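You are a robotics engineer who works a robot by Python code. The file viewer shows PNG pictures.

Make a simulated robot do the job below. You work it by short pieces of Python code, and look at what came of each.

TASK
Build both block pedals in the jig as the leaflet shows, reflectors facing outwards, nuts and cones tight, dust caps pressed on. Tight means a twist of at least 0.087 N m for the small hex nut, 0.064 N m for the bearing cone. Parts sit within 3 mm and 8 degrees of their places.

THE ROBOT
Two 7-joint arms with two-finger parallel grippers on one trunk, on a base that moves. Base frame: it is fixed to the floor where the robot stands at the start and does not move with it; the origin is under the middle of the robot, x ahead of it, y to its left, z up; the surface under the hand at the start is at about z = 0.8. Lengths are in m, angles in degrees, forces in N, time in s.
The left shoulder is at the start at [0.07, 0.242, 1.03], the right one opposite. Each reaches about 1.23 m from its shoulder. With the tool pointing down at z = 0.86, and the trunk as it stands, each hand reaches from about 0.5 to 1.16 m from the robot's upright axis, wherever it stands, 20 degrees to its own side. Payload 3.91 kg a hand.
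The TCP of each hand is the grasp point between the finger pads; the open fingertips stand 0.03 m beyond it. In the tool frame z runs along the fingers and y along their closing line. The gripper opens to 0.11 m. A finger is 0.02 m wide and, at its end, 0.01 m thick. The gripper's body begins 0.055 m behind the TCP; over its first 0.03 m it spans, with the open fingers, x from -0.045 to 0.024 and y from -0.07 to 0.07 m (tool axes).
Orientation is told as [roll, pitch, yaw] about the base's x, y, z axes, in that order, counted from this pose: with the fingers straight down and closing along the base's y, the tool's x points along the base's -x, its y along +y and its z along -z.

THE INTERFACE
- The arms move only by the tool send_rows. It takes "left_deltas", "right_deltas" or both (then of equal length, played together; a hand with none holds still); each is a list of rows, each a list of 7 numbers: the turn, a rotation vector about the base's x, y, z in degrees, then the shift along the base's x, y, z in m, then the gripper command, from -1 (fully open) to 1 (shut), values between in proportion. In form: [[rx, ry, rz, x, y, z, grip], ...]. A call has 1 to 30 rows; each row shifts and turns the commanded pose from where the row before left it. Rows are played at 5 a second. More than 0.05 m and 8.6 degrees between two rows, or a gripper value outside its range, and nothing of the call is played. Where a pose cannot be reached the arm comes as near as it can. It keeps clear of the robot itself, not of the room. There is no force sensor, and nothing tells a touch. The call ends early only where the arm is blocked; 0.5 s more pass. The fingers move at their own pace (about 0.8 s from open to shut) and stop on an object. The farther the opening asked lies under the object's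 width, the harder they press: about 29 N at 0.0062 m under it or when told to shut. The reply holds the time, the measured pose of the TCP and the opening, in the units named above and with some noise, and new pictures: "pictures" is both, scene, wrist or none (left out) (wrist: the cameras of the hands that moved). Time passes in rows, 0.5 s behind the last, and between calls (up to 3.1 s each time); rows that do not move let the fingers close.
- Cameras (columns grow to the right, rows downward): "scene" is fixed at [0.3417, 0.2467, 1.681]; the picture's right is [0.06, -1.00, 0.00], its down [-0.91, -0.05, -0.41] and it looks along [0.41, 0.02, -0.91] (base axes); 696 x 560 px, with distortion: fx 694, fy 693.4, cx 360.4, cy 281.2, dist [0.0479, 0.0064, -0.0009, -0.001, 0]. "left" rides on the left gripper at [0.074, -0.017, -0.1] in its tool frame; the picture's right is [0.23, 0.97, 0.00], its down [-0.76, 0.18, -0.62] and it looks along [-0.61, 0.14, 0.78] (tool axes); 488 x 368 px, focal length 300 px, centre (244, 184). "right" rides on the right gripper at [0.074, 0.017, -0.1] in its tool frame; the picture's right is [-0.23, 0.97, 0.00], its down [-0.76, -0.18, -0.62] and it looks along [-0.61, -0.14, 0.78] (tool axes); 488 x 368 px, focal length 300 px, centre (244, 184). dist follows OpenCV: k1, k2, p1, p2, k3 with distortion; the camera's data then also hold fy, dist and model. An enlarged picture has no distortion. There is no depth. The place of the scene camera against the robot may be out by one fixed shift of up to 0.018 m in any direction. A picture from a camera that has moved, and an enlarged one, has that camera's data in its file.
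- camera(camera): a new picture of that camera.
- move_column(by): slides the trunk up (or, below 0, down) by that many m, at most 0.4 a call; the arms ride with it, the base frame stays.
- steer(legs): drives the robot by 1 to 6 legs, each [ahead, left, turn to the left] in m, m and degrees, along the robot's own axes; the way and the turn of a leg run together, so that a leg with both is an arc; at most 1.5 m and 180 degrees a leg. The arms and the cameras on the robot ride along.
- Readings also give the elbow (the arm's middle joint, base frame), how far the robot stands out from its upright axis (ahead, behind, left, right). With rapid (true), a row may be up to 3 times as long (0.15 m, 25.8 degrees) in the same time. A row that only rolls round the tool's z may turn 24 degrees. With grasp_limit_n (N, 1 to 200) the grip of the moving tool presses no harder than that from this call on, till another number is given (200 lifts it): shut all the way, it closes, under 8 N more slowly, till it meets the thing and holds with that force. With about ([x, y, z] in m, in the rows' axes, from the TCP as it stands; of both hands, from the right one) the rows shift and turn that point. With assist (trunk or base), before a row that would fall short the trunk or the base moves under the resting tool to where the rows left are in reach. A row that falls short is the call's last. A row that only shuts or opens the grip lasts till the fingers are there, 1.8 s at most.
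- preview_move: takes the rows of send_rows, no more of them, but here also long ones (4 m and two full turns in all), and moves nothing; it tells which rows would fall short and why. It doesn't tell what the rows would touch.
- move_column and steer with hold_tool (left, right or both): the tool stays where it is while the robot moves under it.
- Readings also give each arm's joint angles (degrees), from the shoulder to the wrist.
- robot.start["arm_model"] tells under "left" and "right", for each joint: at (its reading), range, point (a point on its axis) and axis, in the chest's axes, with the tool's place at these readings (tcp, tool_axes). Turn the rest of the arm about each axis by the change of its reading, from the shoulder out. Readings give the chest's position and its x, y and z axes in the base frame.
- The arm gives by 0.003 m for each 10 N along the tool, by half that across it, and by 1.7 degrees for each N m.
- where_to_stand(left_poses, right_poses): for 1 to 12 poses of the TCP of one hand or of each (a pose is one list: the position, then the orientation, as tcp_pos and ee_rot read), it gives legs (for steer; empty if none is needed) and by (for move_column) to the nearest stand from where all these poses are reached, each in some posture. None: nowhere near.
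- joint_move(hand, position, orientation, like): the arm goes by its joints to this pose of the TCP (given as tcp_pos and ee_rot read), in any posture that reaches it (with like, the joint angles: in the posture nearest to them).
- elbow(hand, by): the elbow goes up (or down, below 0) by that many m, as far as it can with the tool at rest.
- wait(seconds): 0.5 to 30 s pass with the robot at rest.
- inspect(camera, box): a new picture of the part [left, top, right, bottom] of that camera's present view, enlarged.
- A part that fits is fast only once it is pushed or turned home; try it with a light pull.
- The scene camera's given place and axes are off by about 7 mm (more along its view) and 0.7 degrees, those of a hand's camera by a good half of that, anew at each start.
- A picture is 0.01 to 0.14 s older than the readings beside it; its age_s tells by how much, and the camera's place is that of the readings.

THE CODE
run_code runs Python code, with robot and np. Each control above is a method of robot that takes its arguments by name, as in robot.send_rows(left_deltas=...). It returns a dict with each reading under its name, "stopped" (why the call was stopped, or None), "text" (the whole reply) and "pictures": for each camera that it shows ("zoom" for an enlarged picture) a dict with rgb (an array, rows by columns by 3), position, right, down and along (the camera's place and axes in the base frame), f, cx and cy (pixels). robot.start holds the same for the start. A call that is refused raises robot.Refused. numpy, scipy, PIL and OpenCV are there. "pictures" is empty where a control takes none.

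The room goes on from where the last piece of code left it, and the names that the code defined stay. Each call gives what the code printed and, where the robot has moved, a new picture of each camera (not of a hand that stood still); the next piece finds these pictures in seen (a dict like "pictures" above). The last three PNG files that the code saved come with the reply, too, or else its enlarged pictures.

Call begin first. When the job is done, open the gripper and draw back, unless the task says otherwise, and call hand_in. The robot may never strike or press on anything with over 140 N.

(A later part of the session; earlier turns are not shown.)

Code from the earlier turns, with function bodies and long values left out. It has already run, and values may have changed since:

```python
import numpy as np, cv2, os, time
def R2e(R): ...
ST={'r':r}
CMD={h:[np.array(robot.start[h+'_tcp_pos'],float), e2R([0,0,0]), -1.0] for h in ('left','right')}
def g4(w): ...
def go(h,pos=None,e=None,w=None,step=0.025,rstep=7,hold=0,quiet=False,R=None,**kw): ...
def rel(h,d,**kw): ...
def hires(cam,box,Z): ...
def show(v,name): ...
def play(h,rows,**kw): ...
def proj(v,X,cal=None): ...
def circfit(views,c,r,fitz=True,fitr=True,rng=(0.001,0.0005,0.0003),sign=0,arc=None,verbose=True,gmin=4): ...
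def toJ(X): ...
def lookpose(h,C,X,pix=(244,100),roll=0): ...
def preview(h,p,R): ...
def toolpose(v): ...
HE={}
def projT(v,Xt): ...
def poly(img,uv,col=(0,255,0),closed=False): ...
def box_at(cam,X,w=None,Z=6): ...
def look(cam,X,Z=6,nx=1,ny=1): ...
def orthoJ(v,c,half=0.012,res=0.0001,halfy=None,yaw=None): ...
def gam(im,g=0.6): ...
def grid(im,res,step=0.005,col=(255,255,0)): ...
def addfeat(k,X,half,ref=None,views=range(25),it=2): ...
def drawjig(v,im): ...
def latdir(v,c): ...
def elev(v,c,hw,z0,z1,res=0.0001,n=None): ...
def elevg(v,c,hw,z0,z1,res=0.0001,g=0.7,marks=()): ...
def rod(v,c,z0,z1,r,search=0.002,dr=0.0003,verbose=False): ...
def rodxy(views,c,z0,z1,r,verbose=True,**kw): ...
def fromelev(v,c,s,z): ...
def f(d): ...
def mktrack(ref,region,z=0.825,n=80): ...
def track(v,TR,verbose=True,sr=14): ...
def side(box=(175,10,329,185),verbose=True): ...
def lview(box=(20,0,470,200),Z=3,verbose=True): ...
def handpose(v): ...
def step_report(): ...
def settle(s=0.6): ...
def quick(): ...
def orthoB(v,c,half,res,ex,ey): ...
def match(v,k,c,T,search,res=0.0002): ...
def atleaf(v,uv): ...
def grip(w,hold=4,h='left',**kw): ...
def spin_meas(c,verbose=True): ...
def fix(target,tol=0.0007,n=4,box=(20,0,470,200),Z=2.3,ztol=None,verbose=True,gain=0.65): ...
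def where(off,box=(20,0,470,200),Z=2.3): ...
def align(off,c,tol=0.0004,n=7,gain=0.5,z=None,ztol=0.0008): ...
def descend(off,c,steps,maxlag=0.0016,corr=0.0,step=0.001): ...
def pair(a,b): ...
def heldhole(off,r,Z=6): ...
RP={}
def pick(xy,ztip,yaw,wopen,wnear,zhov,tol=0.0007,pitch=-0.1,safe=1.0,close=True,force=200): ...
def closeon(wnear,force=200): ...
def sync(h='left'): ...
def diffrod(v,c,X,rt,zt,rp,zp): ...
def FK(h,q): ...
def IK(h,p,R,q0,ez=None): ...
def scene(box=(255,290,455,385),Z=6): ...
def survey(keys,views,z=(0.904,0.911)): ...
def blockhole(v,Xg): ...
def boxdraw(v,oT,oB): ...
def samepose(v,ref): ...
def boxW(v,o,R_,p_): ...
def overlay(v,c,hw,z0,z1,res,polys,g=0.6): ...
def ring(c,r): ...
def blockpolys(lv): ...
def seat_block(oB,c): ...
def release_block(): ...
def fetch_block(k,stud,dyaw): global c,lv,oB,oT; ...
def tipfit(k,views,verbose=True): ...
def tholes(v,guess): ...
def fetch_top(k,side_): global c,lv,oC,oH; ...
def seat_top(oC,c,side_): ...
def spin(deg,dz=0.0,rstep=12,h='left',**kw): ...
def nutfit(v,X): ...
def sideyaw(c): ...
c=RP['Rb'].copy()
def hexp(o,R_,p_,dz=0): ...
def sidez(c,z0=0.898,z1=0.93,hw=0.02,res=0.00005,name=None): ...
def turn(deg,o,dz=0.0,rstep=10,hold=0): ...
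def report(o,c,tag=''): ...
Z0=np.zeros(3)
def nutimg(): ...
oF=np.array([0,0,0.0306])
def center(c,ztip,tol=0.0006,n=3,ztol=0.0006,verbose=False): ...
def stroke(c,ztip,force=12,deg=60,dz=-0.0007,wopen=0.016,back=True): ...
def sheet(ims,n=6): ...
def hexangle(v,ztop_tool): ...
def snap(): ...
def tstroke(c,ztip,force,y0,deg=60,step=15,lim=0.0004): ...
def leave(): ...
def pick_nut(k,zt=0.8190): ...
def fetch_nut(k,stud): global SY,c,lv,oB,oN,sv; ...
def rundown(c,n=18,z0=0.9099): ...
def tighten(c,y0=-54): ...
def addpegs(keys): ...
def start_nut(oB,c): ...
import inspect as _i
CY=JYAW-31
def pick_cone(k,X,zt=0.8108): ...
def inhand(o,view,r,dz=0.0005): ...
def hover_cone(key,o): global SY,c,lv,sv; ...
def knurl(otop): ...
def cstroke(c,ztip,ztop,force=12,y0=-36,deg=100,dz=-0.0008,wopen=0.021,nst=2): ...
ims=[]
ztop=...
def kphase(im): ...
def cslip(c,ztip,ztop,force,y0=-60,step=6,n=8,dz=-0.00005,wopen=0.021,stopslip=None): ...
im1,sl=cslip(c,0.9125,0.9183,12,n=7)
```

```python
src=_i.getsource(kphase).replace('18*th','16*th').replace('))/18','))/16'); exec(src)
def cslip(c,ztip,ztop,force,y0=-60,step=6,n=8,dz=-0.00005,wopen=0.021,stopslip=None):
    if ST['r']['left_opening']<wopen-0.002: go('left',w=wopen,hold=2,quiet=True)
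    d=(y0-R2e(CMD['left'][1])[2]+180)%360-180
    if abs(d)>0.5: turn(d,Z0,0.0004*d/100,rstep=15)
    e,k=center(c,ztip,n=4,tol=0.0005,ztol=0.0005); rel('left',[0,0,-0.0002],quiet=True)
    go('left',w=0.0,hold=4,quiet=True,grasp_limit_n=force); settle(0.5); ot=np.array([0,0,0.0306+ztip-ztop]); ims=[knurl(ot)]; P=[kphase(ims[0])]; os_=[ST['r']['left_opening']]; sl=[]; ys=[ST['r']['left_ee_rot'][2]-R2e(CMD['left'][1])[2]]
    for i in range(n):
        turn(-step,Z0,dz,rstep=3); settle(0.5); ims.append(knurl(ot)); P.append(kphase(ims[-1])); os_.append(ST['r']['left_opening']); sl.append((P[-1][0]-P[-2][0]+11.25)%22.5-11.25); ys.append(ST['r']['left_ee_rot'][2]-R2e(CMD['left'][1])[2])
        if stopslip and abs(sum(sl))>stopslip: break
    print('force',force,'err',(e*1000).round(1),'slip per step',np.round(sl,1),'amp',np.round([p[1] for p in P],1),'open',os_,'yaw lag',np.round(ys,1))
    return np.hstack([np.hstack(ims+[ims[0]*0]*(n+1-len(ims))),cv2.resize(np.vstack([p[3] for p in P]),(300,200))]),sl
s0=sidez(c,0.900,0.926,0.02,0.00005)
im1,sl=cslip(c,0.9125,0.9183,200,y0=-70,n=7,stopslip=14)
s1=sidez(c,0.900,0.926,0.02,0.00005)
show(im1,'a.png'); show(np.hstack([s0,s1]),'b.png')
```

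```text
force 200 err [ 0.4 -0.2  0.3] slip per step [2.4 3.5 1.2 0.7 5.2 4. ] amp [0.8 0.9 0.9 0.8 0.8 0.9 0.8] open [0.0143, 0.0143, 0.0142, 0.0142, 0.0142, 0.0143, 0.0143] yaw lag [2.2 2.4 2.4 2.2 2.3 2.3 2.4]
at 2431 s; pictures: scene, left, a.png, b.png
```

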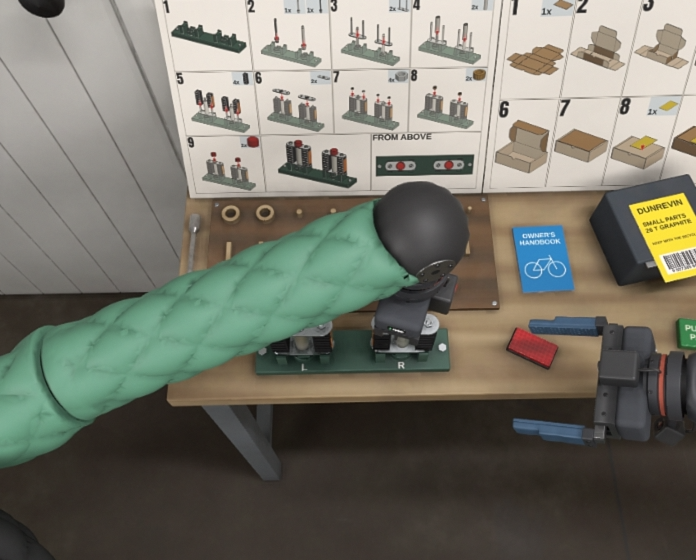

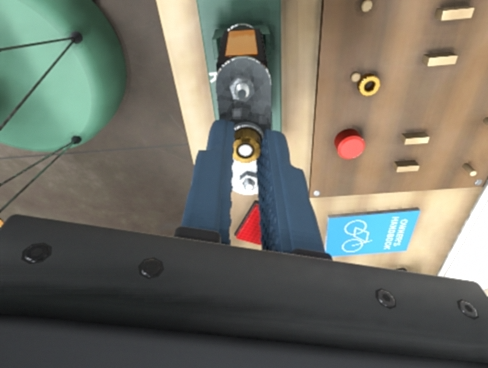

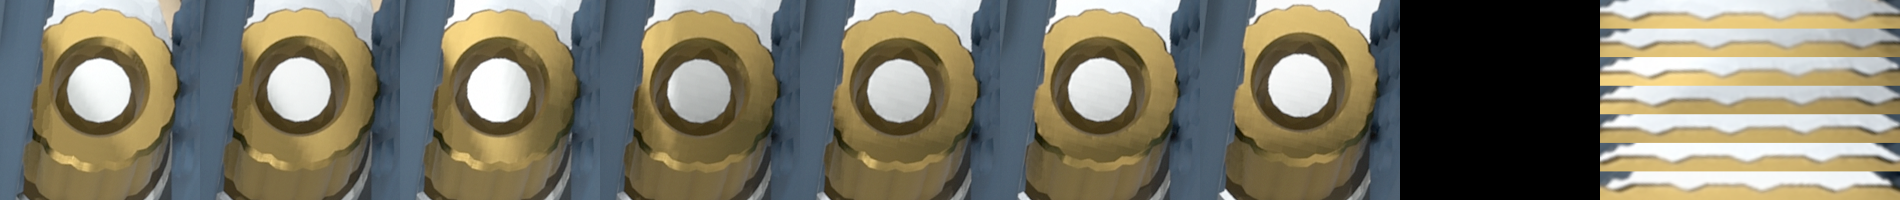

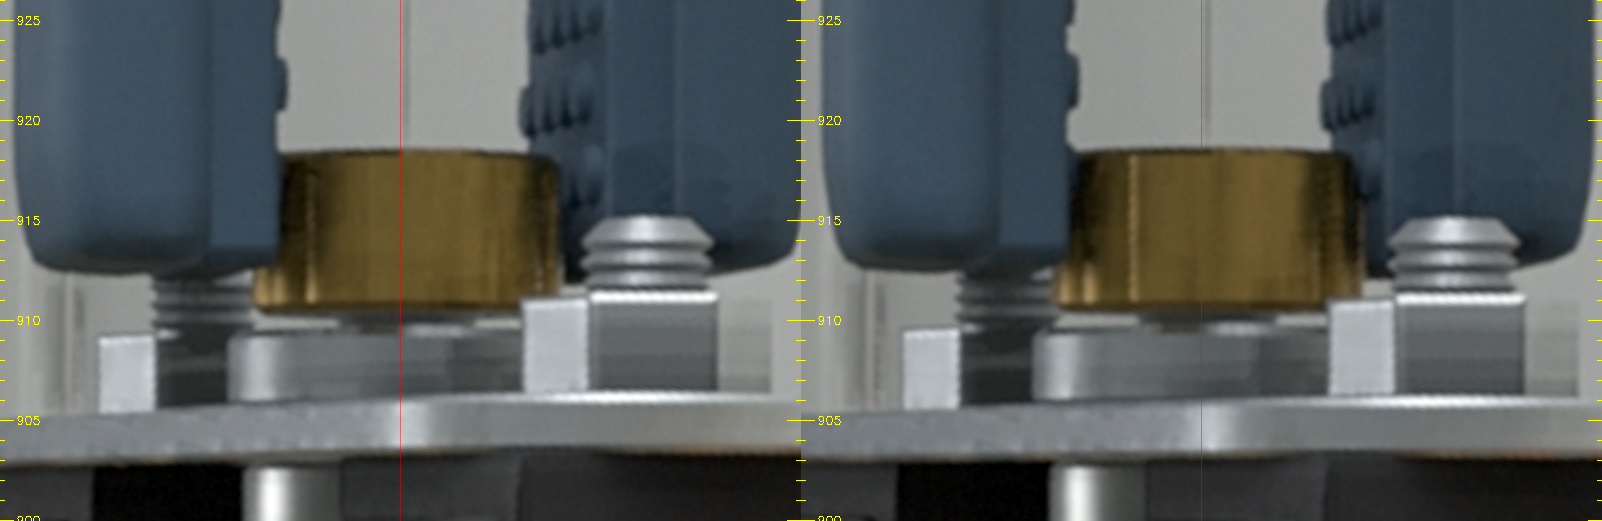

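```python
im1,sl=cslip(c,0.9120,0.9183,200,y0=-60,n=9)
s1=sidez(c,0.900,0.926,0.02,0.00005)
show(im1,'a.png'); show(s1,'b.png')
print(ST['r']['text'])
```

```text
force 200 err [ 0.6  0.3 -0.8] slip per step [2.7 6.  4.1 7.1 5.  5.4 4.3 4.1 6.1] amp [0.9 1.  0.7 0.7 0.9 1.  0.8 0.9 0.8 1. ] open [0.0142, 0.0142, 0.0143, 0.0146, 0.0145, 0.0141, 0.0139, 0.0139, 0.0142, 0.0143] yaw lag [2.2 2.5 2.4 2.2 2.1 2.4 2.3 2.2 2.4 2.3]
time: 2453.1
left_tcp_pos: [0.6538, 0.2073, 0.9426]
left_ee_rot: [-0.1, 0.4, -111.7]
left_opening: 0.0143
left_joint angles: [81.3, 51.8, -71.9, 120.9, 90.6, -102.6, -43.6]
left_elbow: [0.4313, 0.6458, 1.0291]
right_tcp_pos: [0.5931, 0.0458, 0.9217]
right_ee_rot: [5.3, -63.5, 73.5]
right_opening: 0.1102
right_joint angles: [77.6, 47.0, -84.4, 130.7, -105.3, 29.3, -170.4]
right_elbow: [0.4582, -0.6129, 0.9926]
trunk travel left (down, up): [-0.519, 0.421]
robot x, y, heading: [-0.0011, 0.0001, 0.1]
stands out: [0.715, 0.27, 0.734, 0.694]
chest position: [0.0089, 0.001, 1.0739]
chest axes: [[1.0, 0.0, -0.0087], [0.0, 1.0, -0.0006], [0.0087, 0.0006, 1.0]]
at 2453 s; pictures: scene, left, b.png
```

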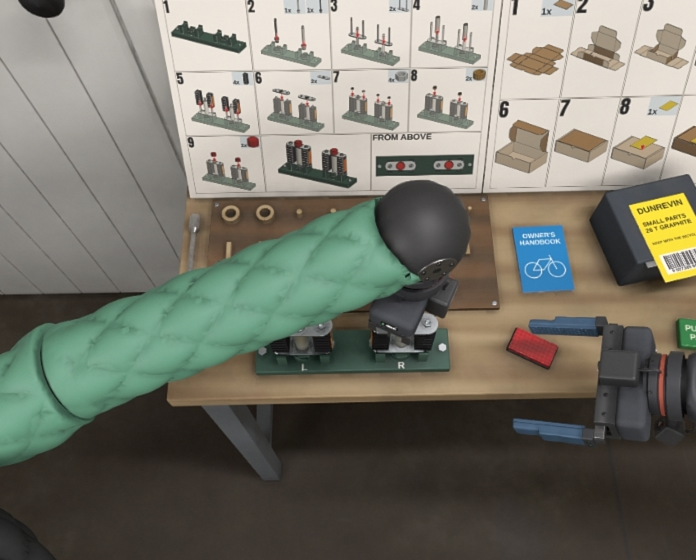

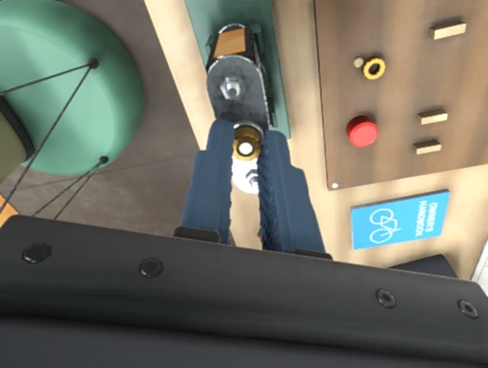

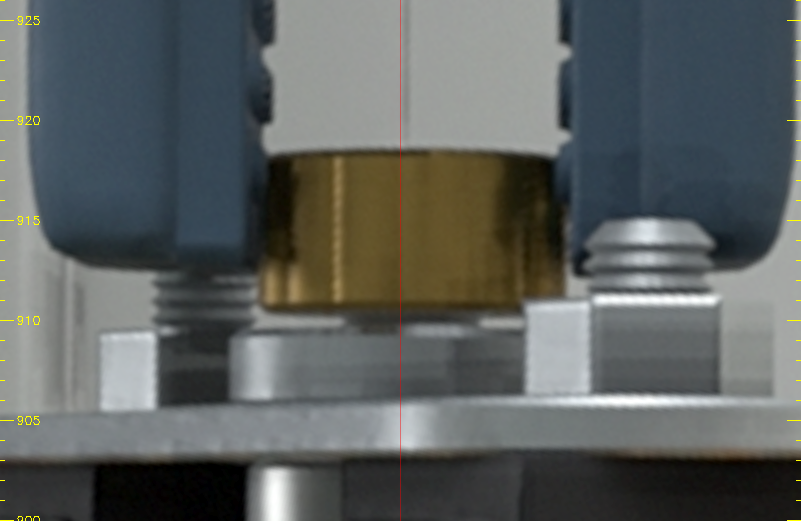

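```python
def lagrun(c,ztip,closed,y0=-72,step=3,n=10,wopen=0.021,ztop=0.9183):
    go('left',w=wopen,hold=2,quiet=True)
    d=(y0+8-R2e(CMD['left'][1])[2]+180)%360-180; turn(d,Z0,0.0,rstep=15); turn(-8,Z0,0,rstep=4)
    e,k=center(c,ztip,n=4,tol=0.0005,ztol=0.0006)
    if closed: go('left',w=0.0,hold=4,quiet=True,grasp_limit_n=200)
    L=[]; ot=np.array([0,0,0.0306+ztip-ztop])
    for i in range(n+1):
        if i: turn(-step,Z0,-0.00002,rstep=3)
        r0=ST['r']; x,R,k=where(oF); cy=R2e(CMD['left'][1])[2]
        L.append([R2e(R)[2]-cy,r0['left_ee_rot'][2]-cy,ST['r']['left_ee_rot'][2]-cy,ST['r']['left_opening']*1000,kphase(knurl(ot))[0] if closed else 0,k])
    return np.array(L)
np.set_printoptions(linewidth=200)
A=lagrun(c,0.9123,False); B=lagrun(c,0.9123,True)
print(A.T.round(2)); print(B.T.round(2)); print('twist N m',((B-A)[:,0]/1.7).round(3)); print('slip',((np.diff(B[:,4])+11.25)%22.5-11.25).round(1))
```

```text
[[ 2.39  2.38  2.37  2.37  2.34  2.31  2.31  2.29  2.29  2.29  2.29]
 [ 2.2   2.3   2.3   2.4   2.1   2.2   2.2   2.3   2.2   2.2   2.2 ]
 [ 2.2   2.3   2.3   2.4   2.2   2.3   2.3   2.4   2.2   2.2   2.2 ]
 [21.6  21.6  21.6  21.6  21.6  21.6  21.6  21.6  21.6  21.6  21.6 ]
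 [ 0.    0.    0.    0.    0.    0.    0.    0.    0.    0.    0.  ]
 [ 8.    7.    7.    8.    8.    8.    8.    8.    8.    9.   10.  ]]
[[  2.17   2.36   2.52   2.48   2.24   2.35   2.25   2.42   2.62   2.27   2.44]
 [  2.2    2.3    2.4    2.4    2.1    2.3    2.5    2.4    2.5    2.4    2.4 ]
 [  2.2    2.4    2.5    2.4    2.1    2.4    2.3    2.4    2.5    2.2    2.4 ]
 [ 14.6   14.6   14.6   14.6   14.6   14.5   14.1   14.1   14.2   14.2   14.3 ]
 [ -1.67  -1.39   0.11   1.89   6.73   8.99 -10.76  -8.03  -5.42  -2.75  -1.05]
 [  8.     7.     7.     7.     8.     8.     8.     8.     9.     9.     9.  ]]
twist N m [-0.131 -0.017  0.089  0.067 -0.06   0.024 -0.032  0.072  0.196 -0.01   0.089]
slip [0.3 1.5 1.8 4.8 2.3 2.8 2.7 2.6 2.7 1.7]
at 2484 s; pictures: scene, left, 9478_zoom.png, 9479_zoom.png, 9480_zoom.png
```

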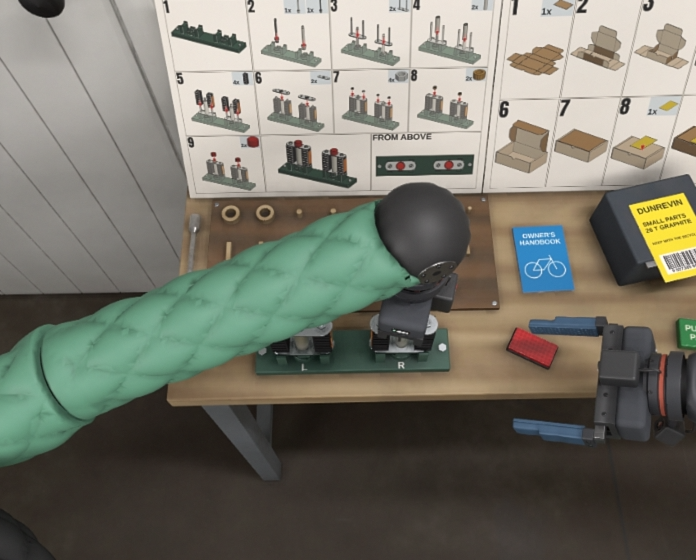

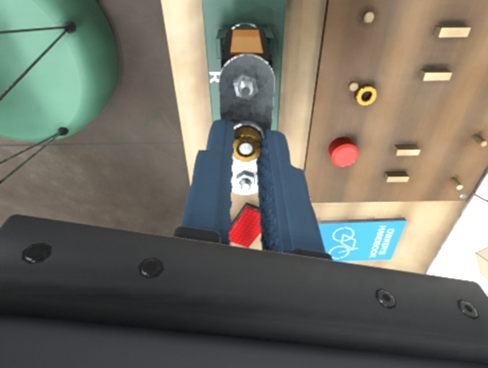

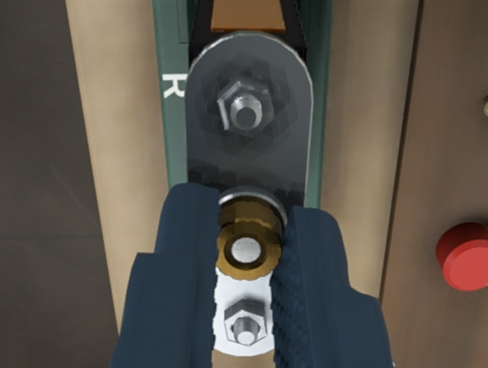

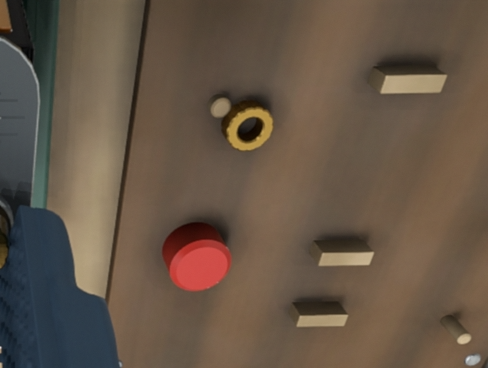

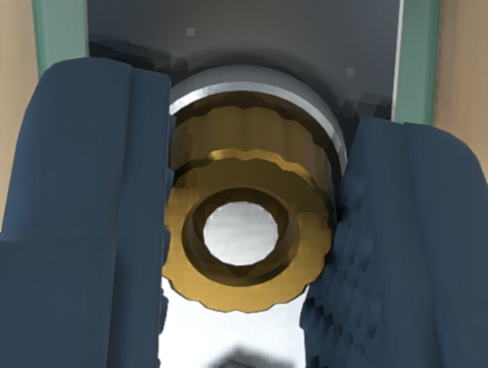

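```python
def wipe(nc=5,no=3,step=4,wopen=0.021):
    g0=float(CMD['left'][2]); g1=float(g4(wopen))
    rows=[[0,0,-step,0,0,-0.00003,g0]]*nc+[[0,0,-step,0,0,0,g1]]*no+[[0,0,0,0,0,0,g1]]*2
    play('left',rows); CMD['left'][2]=g1; print('open',ST['r']['left_opening'],ST['r']['left_ee_rot'])
def leave2(w=0.021):
    go('left',w=w,hold=2,quiet=True); rel('left',[0,0,0.015],step=0.003,quiet=True); rel('left',[0,0,0.055],step=0.015,quiet=True); sync()
wipe(); show(sidez(c,0.900,0.926,0.02,0.00005),'b.png'); leave2()
X=np.array([0.7496,0.1982,0.8154])
go('left',[X[0],X[1],1.01],[0,-0.1,CY-1],w=0.026,step=0.02,quiet=True); sync()
go('left',[X[0],X[1],0.868],step=0.012,quiet=True); v=fix([X[0],X[1],0.865],0.001,ztol=0.002)
H6=samepose(hires('left',[190,70,300,160],6),v)
c_,r_=circfit([H6],X-[0,0,0.0005],0.00425,fitz=False,fitr=True)
im=gam(H6['img'],0.8); poly(im,np.array([proj(H6,p) for p in ring(c_,r_)]),(0,255,0),True)
show(cv2.resize(im,None,fx=1.5,fy=1.5),'c.png'); show(v,'a.png')
```

```text
open 0.0216 [-0.3, 0.0, -131.6]
sync [ 0.8 -1.3 -3.5]
  fix err mm [ 2.22 -0.21 -2.73] feat 7 rot [ -0.06   0.09 -25.87]
  fix err mm [ 0.6  -0.27 -1.89] feat 7 rot [ -0.08   0.07 -25.88]
circ [0.7496 0.1982 0.8149] d=8.53 n 72 med 0.02 inl 1.00
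at 2500 s; pictures: scene, left, b.png, c.png, a.png
```

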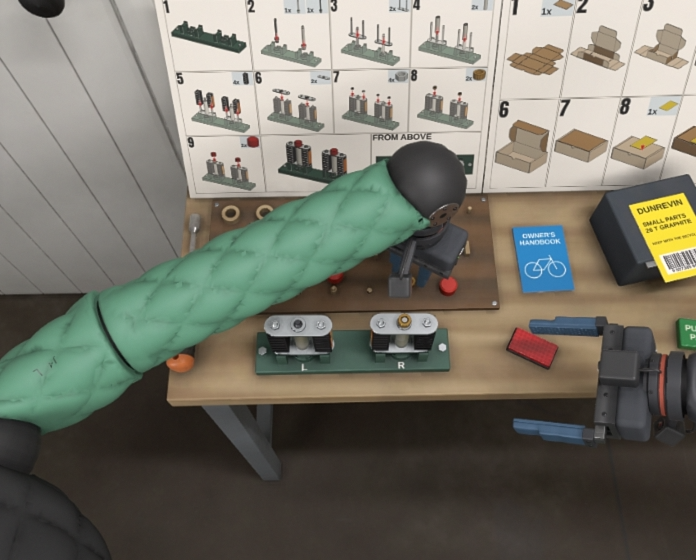

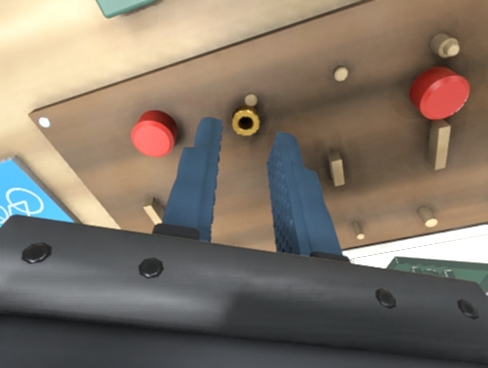

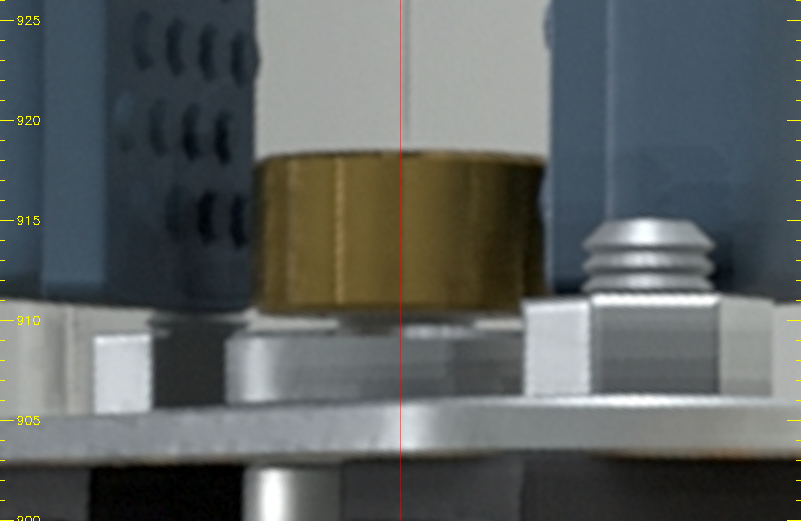

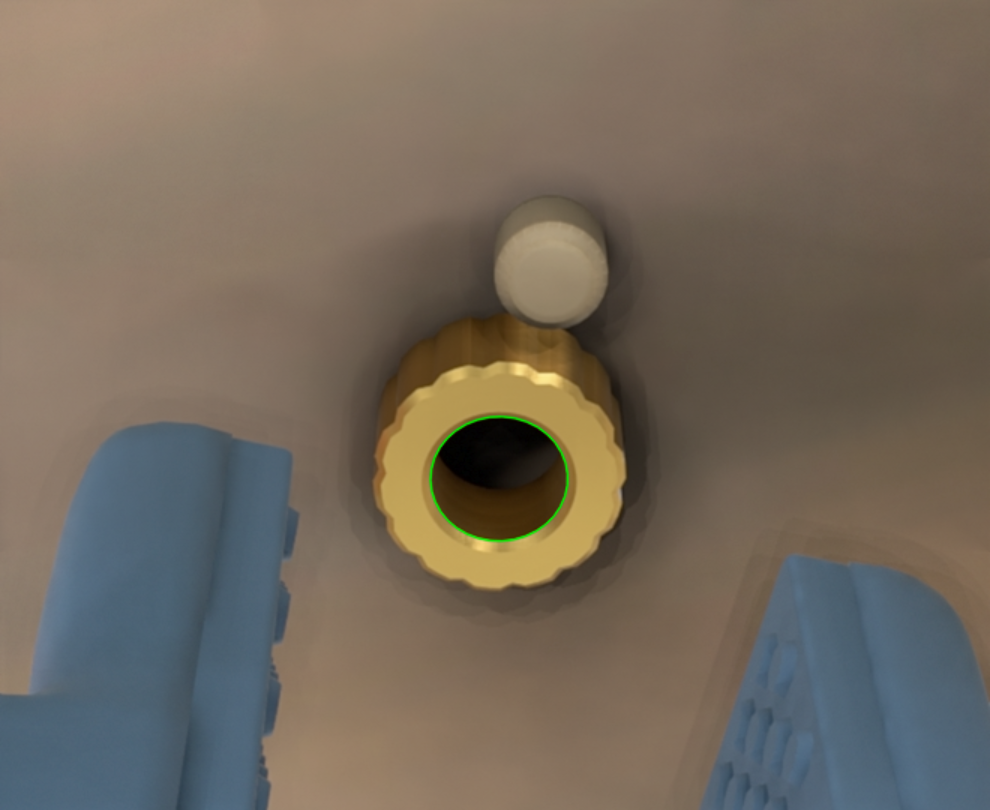

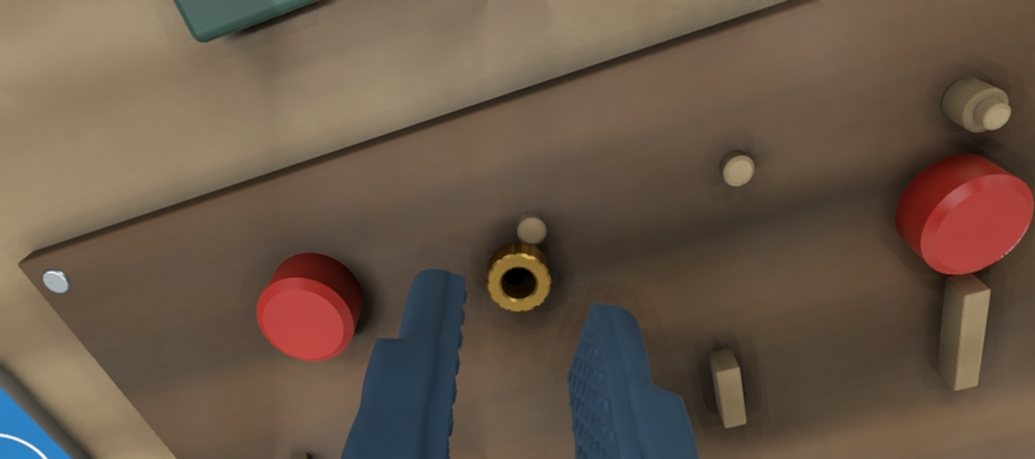

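```python
oC,G6=pick_cone('c2',X)
sc=scene((255,290,455,385)); RP['Ls']=tipfit('Ls',[sc]); show(sc,'a.png')
oC2=hover_cone('Ls',oC)
```

```text
fix err mm [-0.33  0.2  -2.48] feat 3 rot [ -0.06   0.05 -25.76]
  fix err mm [ 0.7  -0.11 -2.12] feat 3 rot [ -0.17   0.02 -25.86]
  fix err mm [-0.86  0.37 -0.05] feat 3 rot [ -0.12   0.14 -24.76]
  fix err mm [ 0.15  0.1  -0.42] feat 3 rot [ -0.23   0.06 -25.1 ]
opening 0.0194
opening 0.015
opening 0.0143
reg 3 d [-0.15  0.07  0.73] [ 0.  -0.3 -0.6] res 0.265
grasp tcp [0.7494 0.1985 0.8408] [ -0.193   -0.3061 -25.1222]
cone top in tool [-0.1495 -0.059  25.4492]
Ls [0.6441 0.3319 0.9177] [ 0.2  62.27]
reg 11 d [-0.   -0.06 -0.05] [-1.6  1.9 -0.2] res 0.204
track 26 [ 0.03 -0.17 -0.01] [-0.22  0.33 -0.02] res px 0.37
circ [0.6442 0.3338 0.9356] d=8.50 n 65 med 0.059 inl 0.97
circ [0.6442 0.3338 0.9361] d=9.50 n 72 med 0.036 inl 0.89
bore in tool [-0.7372 -0.1494 25.4452] [-0.784  -0.1101 25.4451]
[0.0001 0.0019 0.0184] [ 0.2783  0.3461 78.8441]
at 2520 s; pictures: scene, left, a.png, c.png, b.png
```

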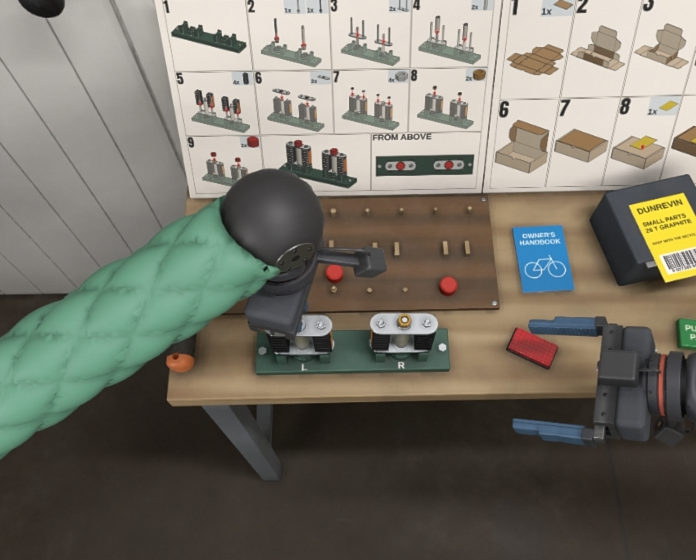

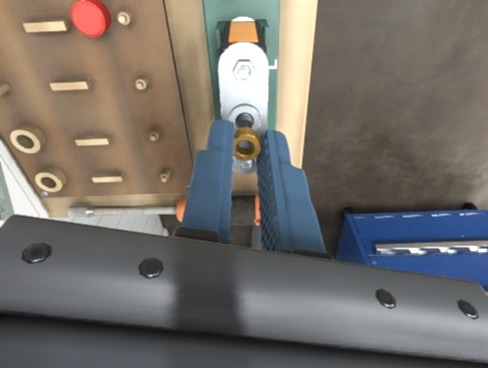

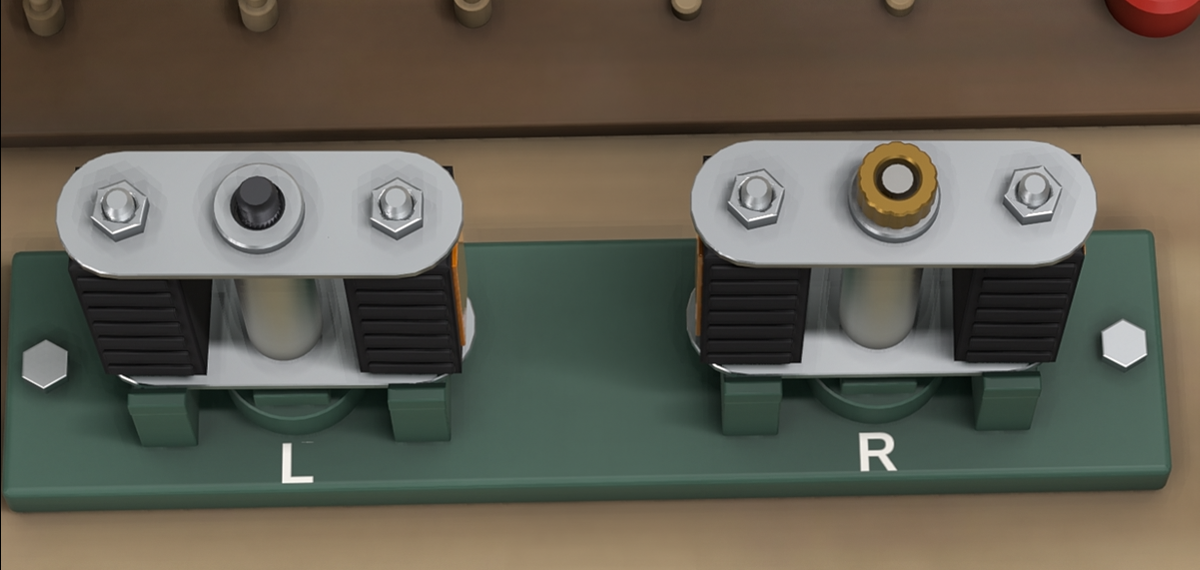

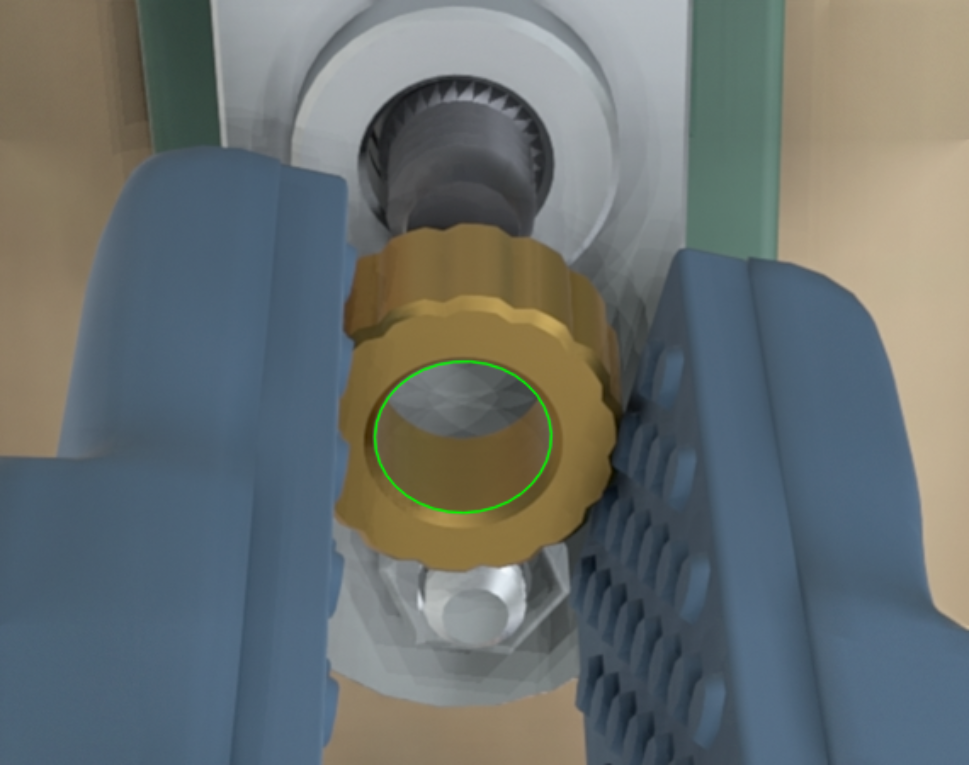

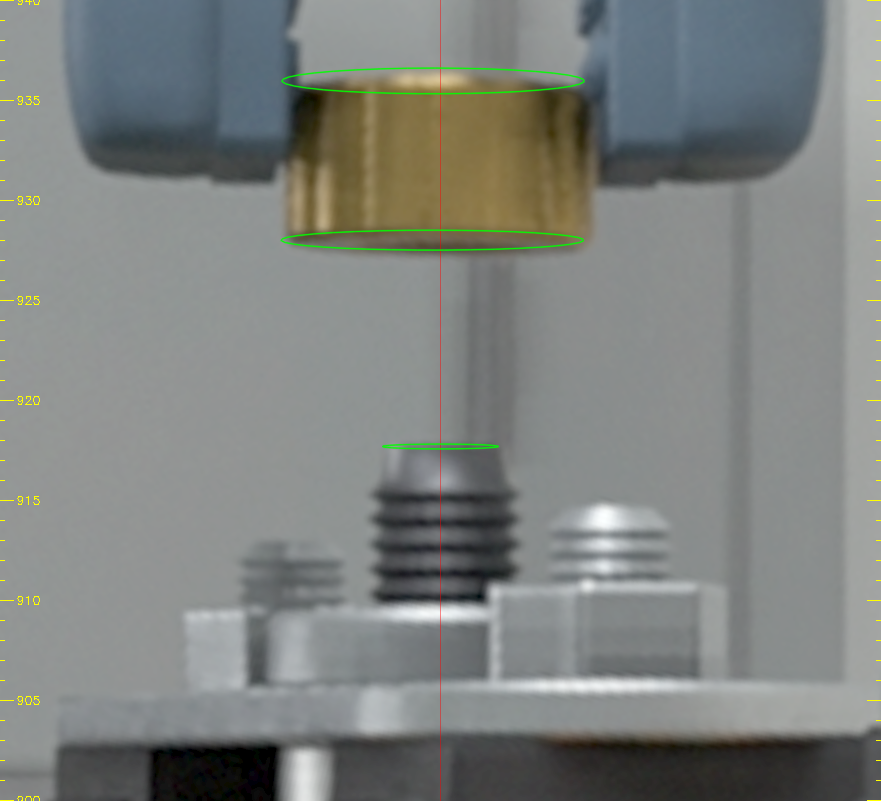

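```python
oB=oC2+[0,0,0.0081]
x,R,k=where(oB); e=c-x; rel('left',[e[0]*0.4,e[1]*0.4,0.9205-x[2]],step=0.0015,quiet=True)
x,ok=align(oB,c,0.0004,n=12,gain=0.4); ims=[sidez(c,0.904,0.930,0.0125,0.00006)]
assert np.linalg.norm((x-c)[:2])<0.0008
x,ok=descend(oB,c,[x[2]-0.9170,0.0013,0.0012],corr=0.25,maxlag=0.002); ims.append(sidez(c,0.904,0.930,0.0125,0.00006))
for i in range(3):
    if x[2]<0.9144: break
    x,ok=descend(oB,c,[0.0008],corr=0.25,maxlag=0.0016)
ims.append(sidez(c,0.904,0.930,0.0125,0.00006))
show(np.hstack(ims),'a.png')
```

```text
align err [ 0.31 -0.97  0.  ] z 0.9208 rot [ 0.32  0.25 78.88] feat 9
  align err [-0.39 -0.23  0.  ] z 0.9214 rot [ 0.32  0.28 78.88] feat 8
  align err [ 0.71 -0.15  0.  ] z 0.9207 rot [ 0.29  0.31 78.86] feat 8
  align err [ 0.67 -0.12  0.  ] z 0.9207 rot [ 0.29  0.3  78.86] feat 8
  align err [-0.55  0.27  0.  ] z 0.9209 rot [ 0.27  0.27 78.89] feat 10
  align err [0.56 0.4  0.  ] z 0.9214 rot [ 0.29  0.26 78.9 ] feat 9
  align err [0.57 0.41 0.  ] z 0.9213 rot [ 0.28  0.26 78.89] feat 9
  align err [0.64 0.56 0.  ] z 0.9207 rot [ 0.27  0.28 78.88] feat 8
  align err [-0.33 -0.4   0.  ] z 0.9212 rot [ 0.28  0.32 78.88] feat 9
  align err [-0.44 -0.38  0.  ] z 0.9207 rot [ 0.32  0.38 78.86] feat 9
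  align err [-0.29 -1.33  0.  ] z 0.9207 rot [ 0.24  0.37 78.85] feat 8
  align err [-0.8  -0.28  0.  ] z 0.9202 rot [ 0.3   0.27 78.91] feat 10
  align err [-0.8  -0.24  0.  ] z 0.9202 rot [ 0.29  0.28 78.91] feat 10
Traceback (most recent call last):
  File "code97", line 4, in <module>
    assert np.linalg.norm((x-c)[:2])<0.0008
           ^^^^^^^^^^^^^^^^^^^^^^^^^^^^^^^^
AssertionError
at 2533 s; pictures: scene, left, 9700_zoom.png, 9701_zoom.png, 9702_zoom.png
```

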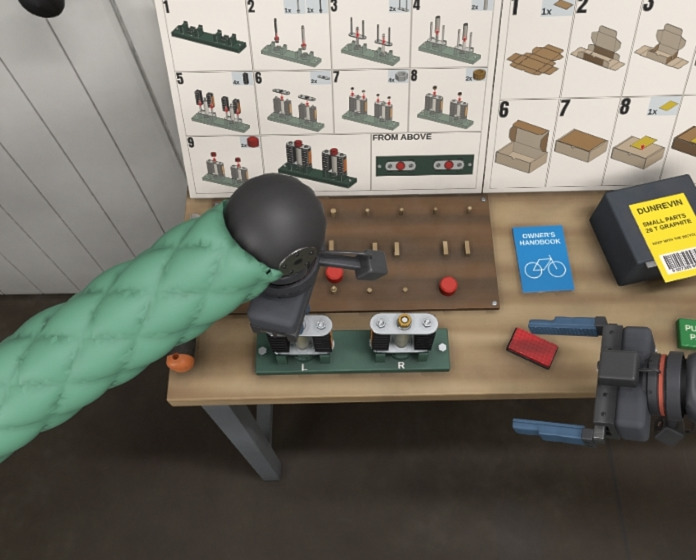

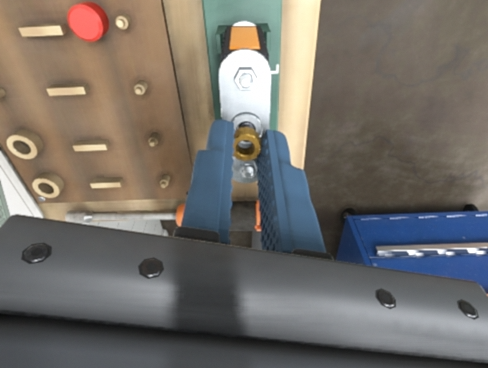

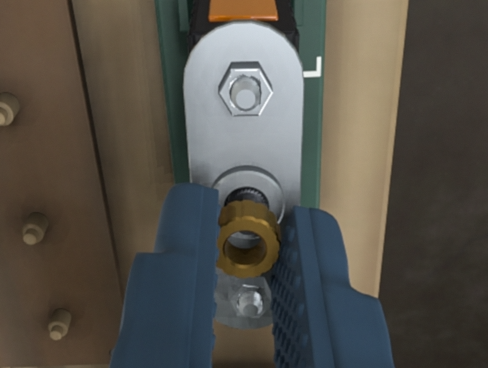

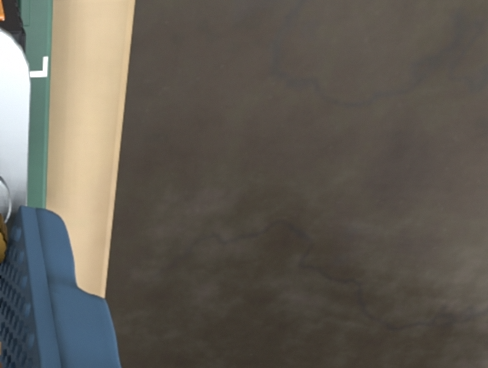

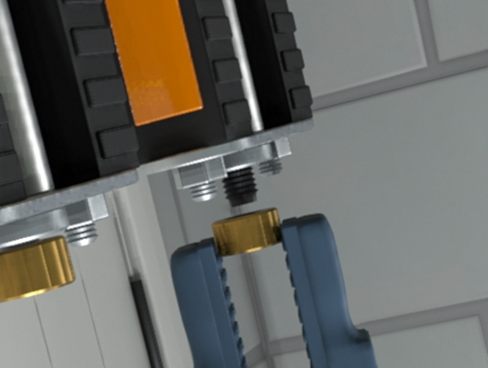

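```python
x,ok=align(oB,c,0.00065,n=8,gain=0.35); ims=[sidez(c,0.904,0.930,0.0125,0.00006)]
assert np.linalg.norm((x-c)[:2])<0.001
x,ok=descend(oB,c,[x[2]-0.9170,0.0013,0.0012],corr=0.25,maxlag=0.002); ims.append(sidez(c,0.904,0.930,0.0125,0.00006))
for i in range(3):
    if x[2]<0.9144: break
    x,ok=descend(oB,c,[0.0008],corr=0.25,maxlag=0.0016)
ims.append(sidez(c,0.904,0.930,0.0125,0.00006))
show(np.hstack(ims),'a.png')
```

```text
align err [-0.81 -0.24  0.  ] z 0.9202 rot [ 0.29  0.28 78.91] feat 10
  align err [ 0.25 -0.2   0.  ] z 0.9207 rot [ 0.31  0.3  78.88] feat 8
  down z 0.9174 lag 0.4 err [0.07 0.42] rot [ 0.31  0.28 78.9 ] feat 8
  down z 0.9160 lag 0.3 err [0.88 0.48] rot [ 0.3   0.3  78.88] feat 8
  down z 0.9143 lag -0.2 err [0.66 0.14] rot [ 0.14  0.18 78.9 ] feat 8
at 2540 s; pictures: scene, left, a.png
```

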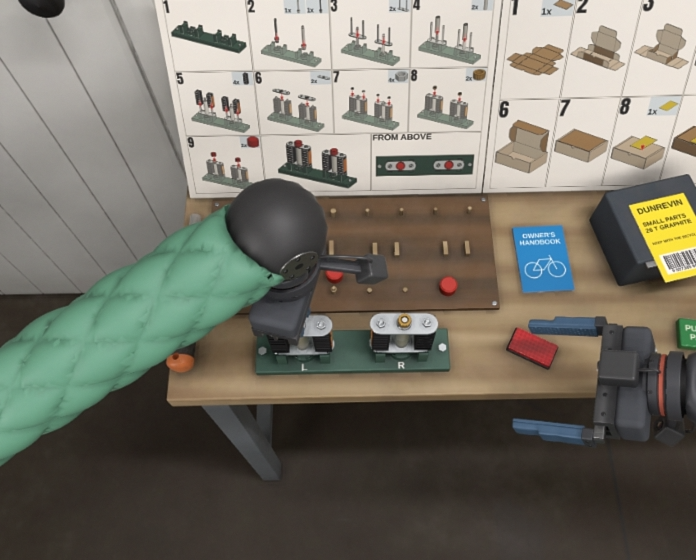

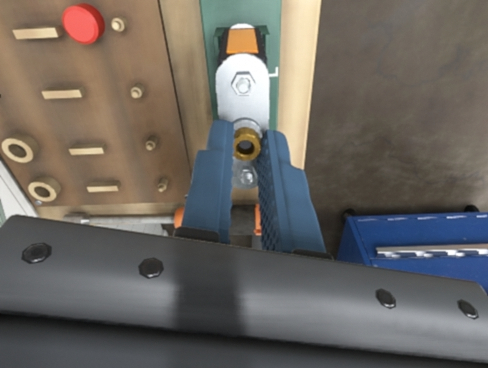

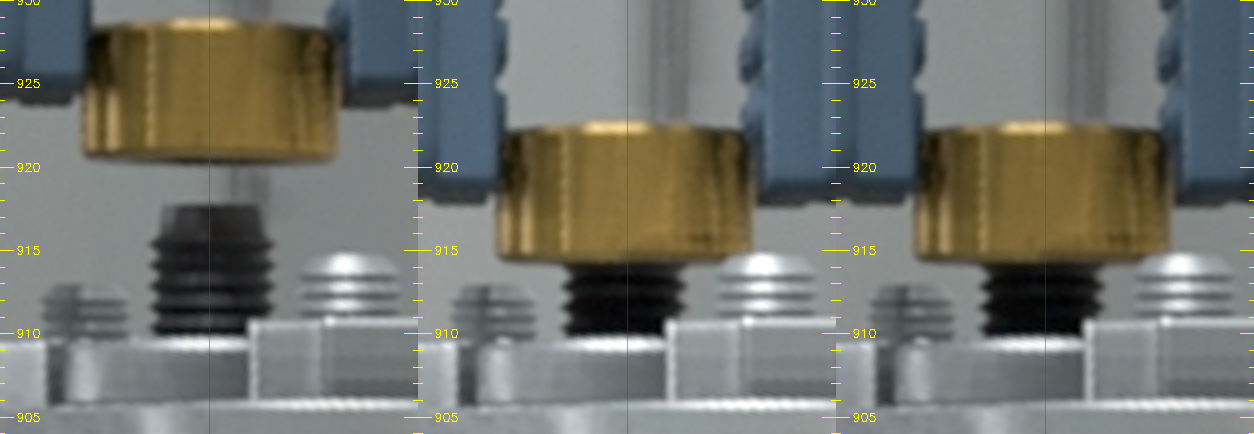

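```python
rel('left',[0.0002,0,-0.0012],quiet=True); report(oB,c)
ims=[sidez(c,0.904,0.930,0.0125,0.00006)]
d=(R2e(CMD['left'][1])[2]+135)%360; print(d)
for i in range(3):
    turn(-d/3,oB,-0.0002,rstep=7.5); x,R=report(oB,c); ims.append(sidez(c,0.904,0.930,0.0125,0.00006))
show(np.hstack(ims),'a.png')
```

```text
z 0.9144 err [ 0.51 -0.33] rot [ 0.18  0.33 78.92] cmdyaw 76.9 open 0.0143 feat 8
211.92789605521028
 z 0.9142 err [ 0.65 -0.13] rot [0.01 0.18 8.52] cmdyaw 6.3 open 0.0143 feat 8
 z 0.9143 err [-0.11 -0.86] rot [ -0.22  -0.06 -62.07] cmdyaw -64.4 open 0.0143 feat 11
 z 0.9146 err [-0.85 -0.68] rot [   0.03   -0.12 -132.9 ] cmdyaw -135.0 open 0.0143 feat 3
at 2549 s; pictures: scene, left, a.png
```

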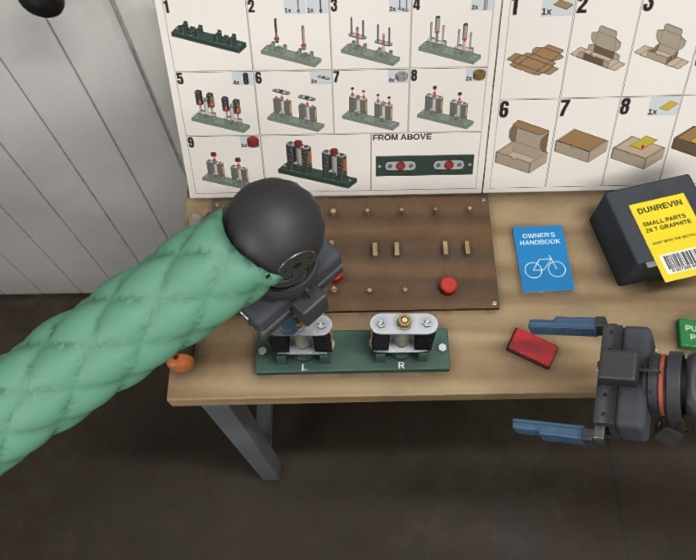

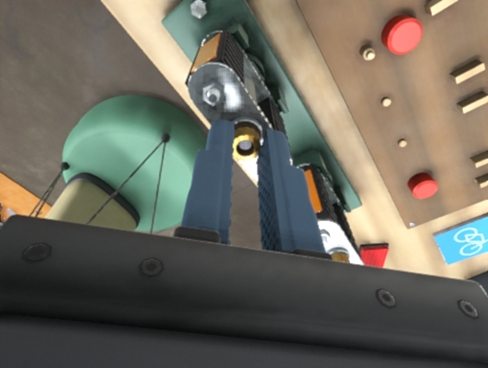

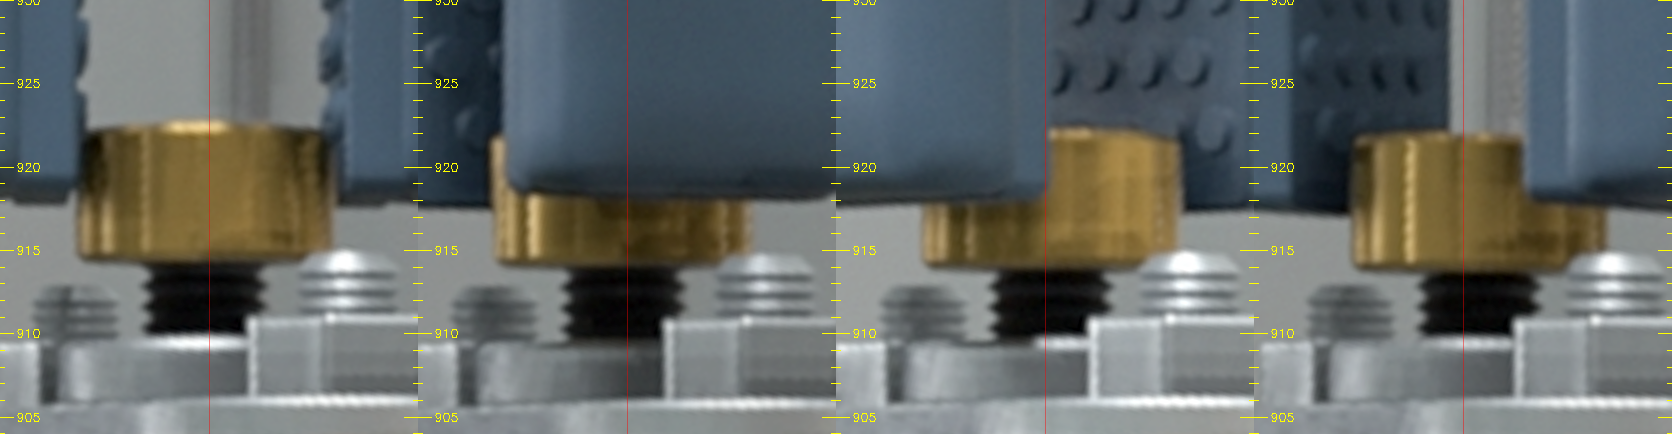

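```python
go('left',w=0.021,hold=2,quiet=True)
ims=[]; ztop=0.9217
for i in range(9):
    ims.append(cstroke(c,max(0.9128,ztop-0.0058),ztop,y0=-38)); ztop-=0.00028
show(np.hstack(ims),'a.png')
```

```text
stroke err [-0.5 -0.2 -0.2] feat 10 open [0.0145, 0.0145, 0.0145] yaw -135.7
stroke err [-0.   0.3 -0.3] feat 10 open [0.0145, 0.0145, 0.0145] yaw -135.9
stroke err [ 0.2 -0.4 -0.2] feat 10 open [0.0146, 0.0146, 0.0146] yaw -135.4
stroke err [ 0.3 -0.2  0.2] feat 10 open [0.0152, 0.0152, 0.0152] yaw -135.3
stroke err [-0.5  0.2  0.1] feat 10 open [0.0147, 0.0147, 0.0147] yaw -135.3
stroke err [0.4 0.1 0.1] feat 10 open [0.0146, 0.0146, 0.0146] yaw -135.5
stroke err [0.3 0.6 0.4] feat 10 open [0.0143, 0.0144, 0.0144] yaw -135.4
stroke err [-0.3  0.3  0.7] feat 10 open [0.0149, 0.0149, 0.0149] yaw -135.4
stroke err [-0.3 -0.4  0.2] feat 10 open [0.0148, 0.0148, 0.0148] yaw -135.1
at 2658 s; pictures: scene, left, a.png
```

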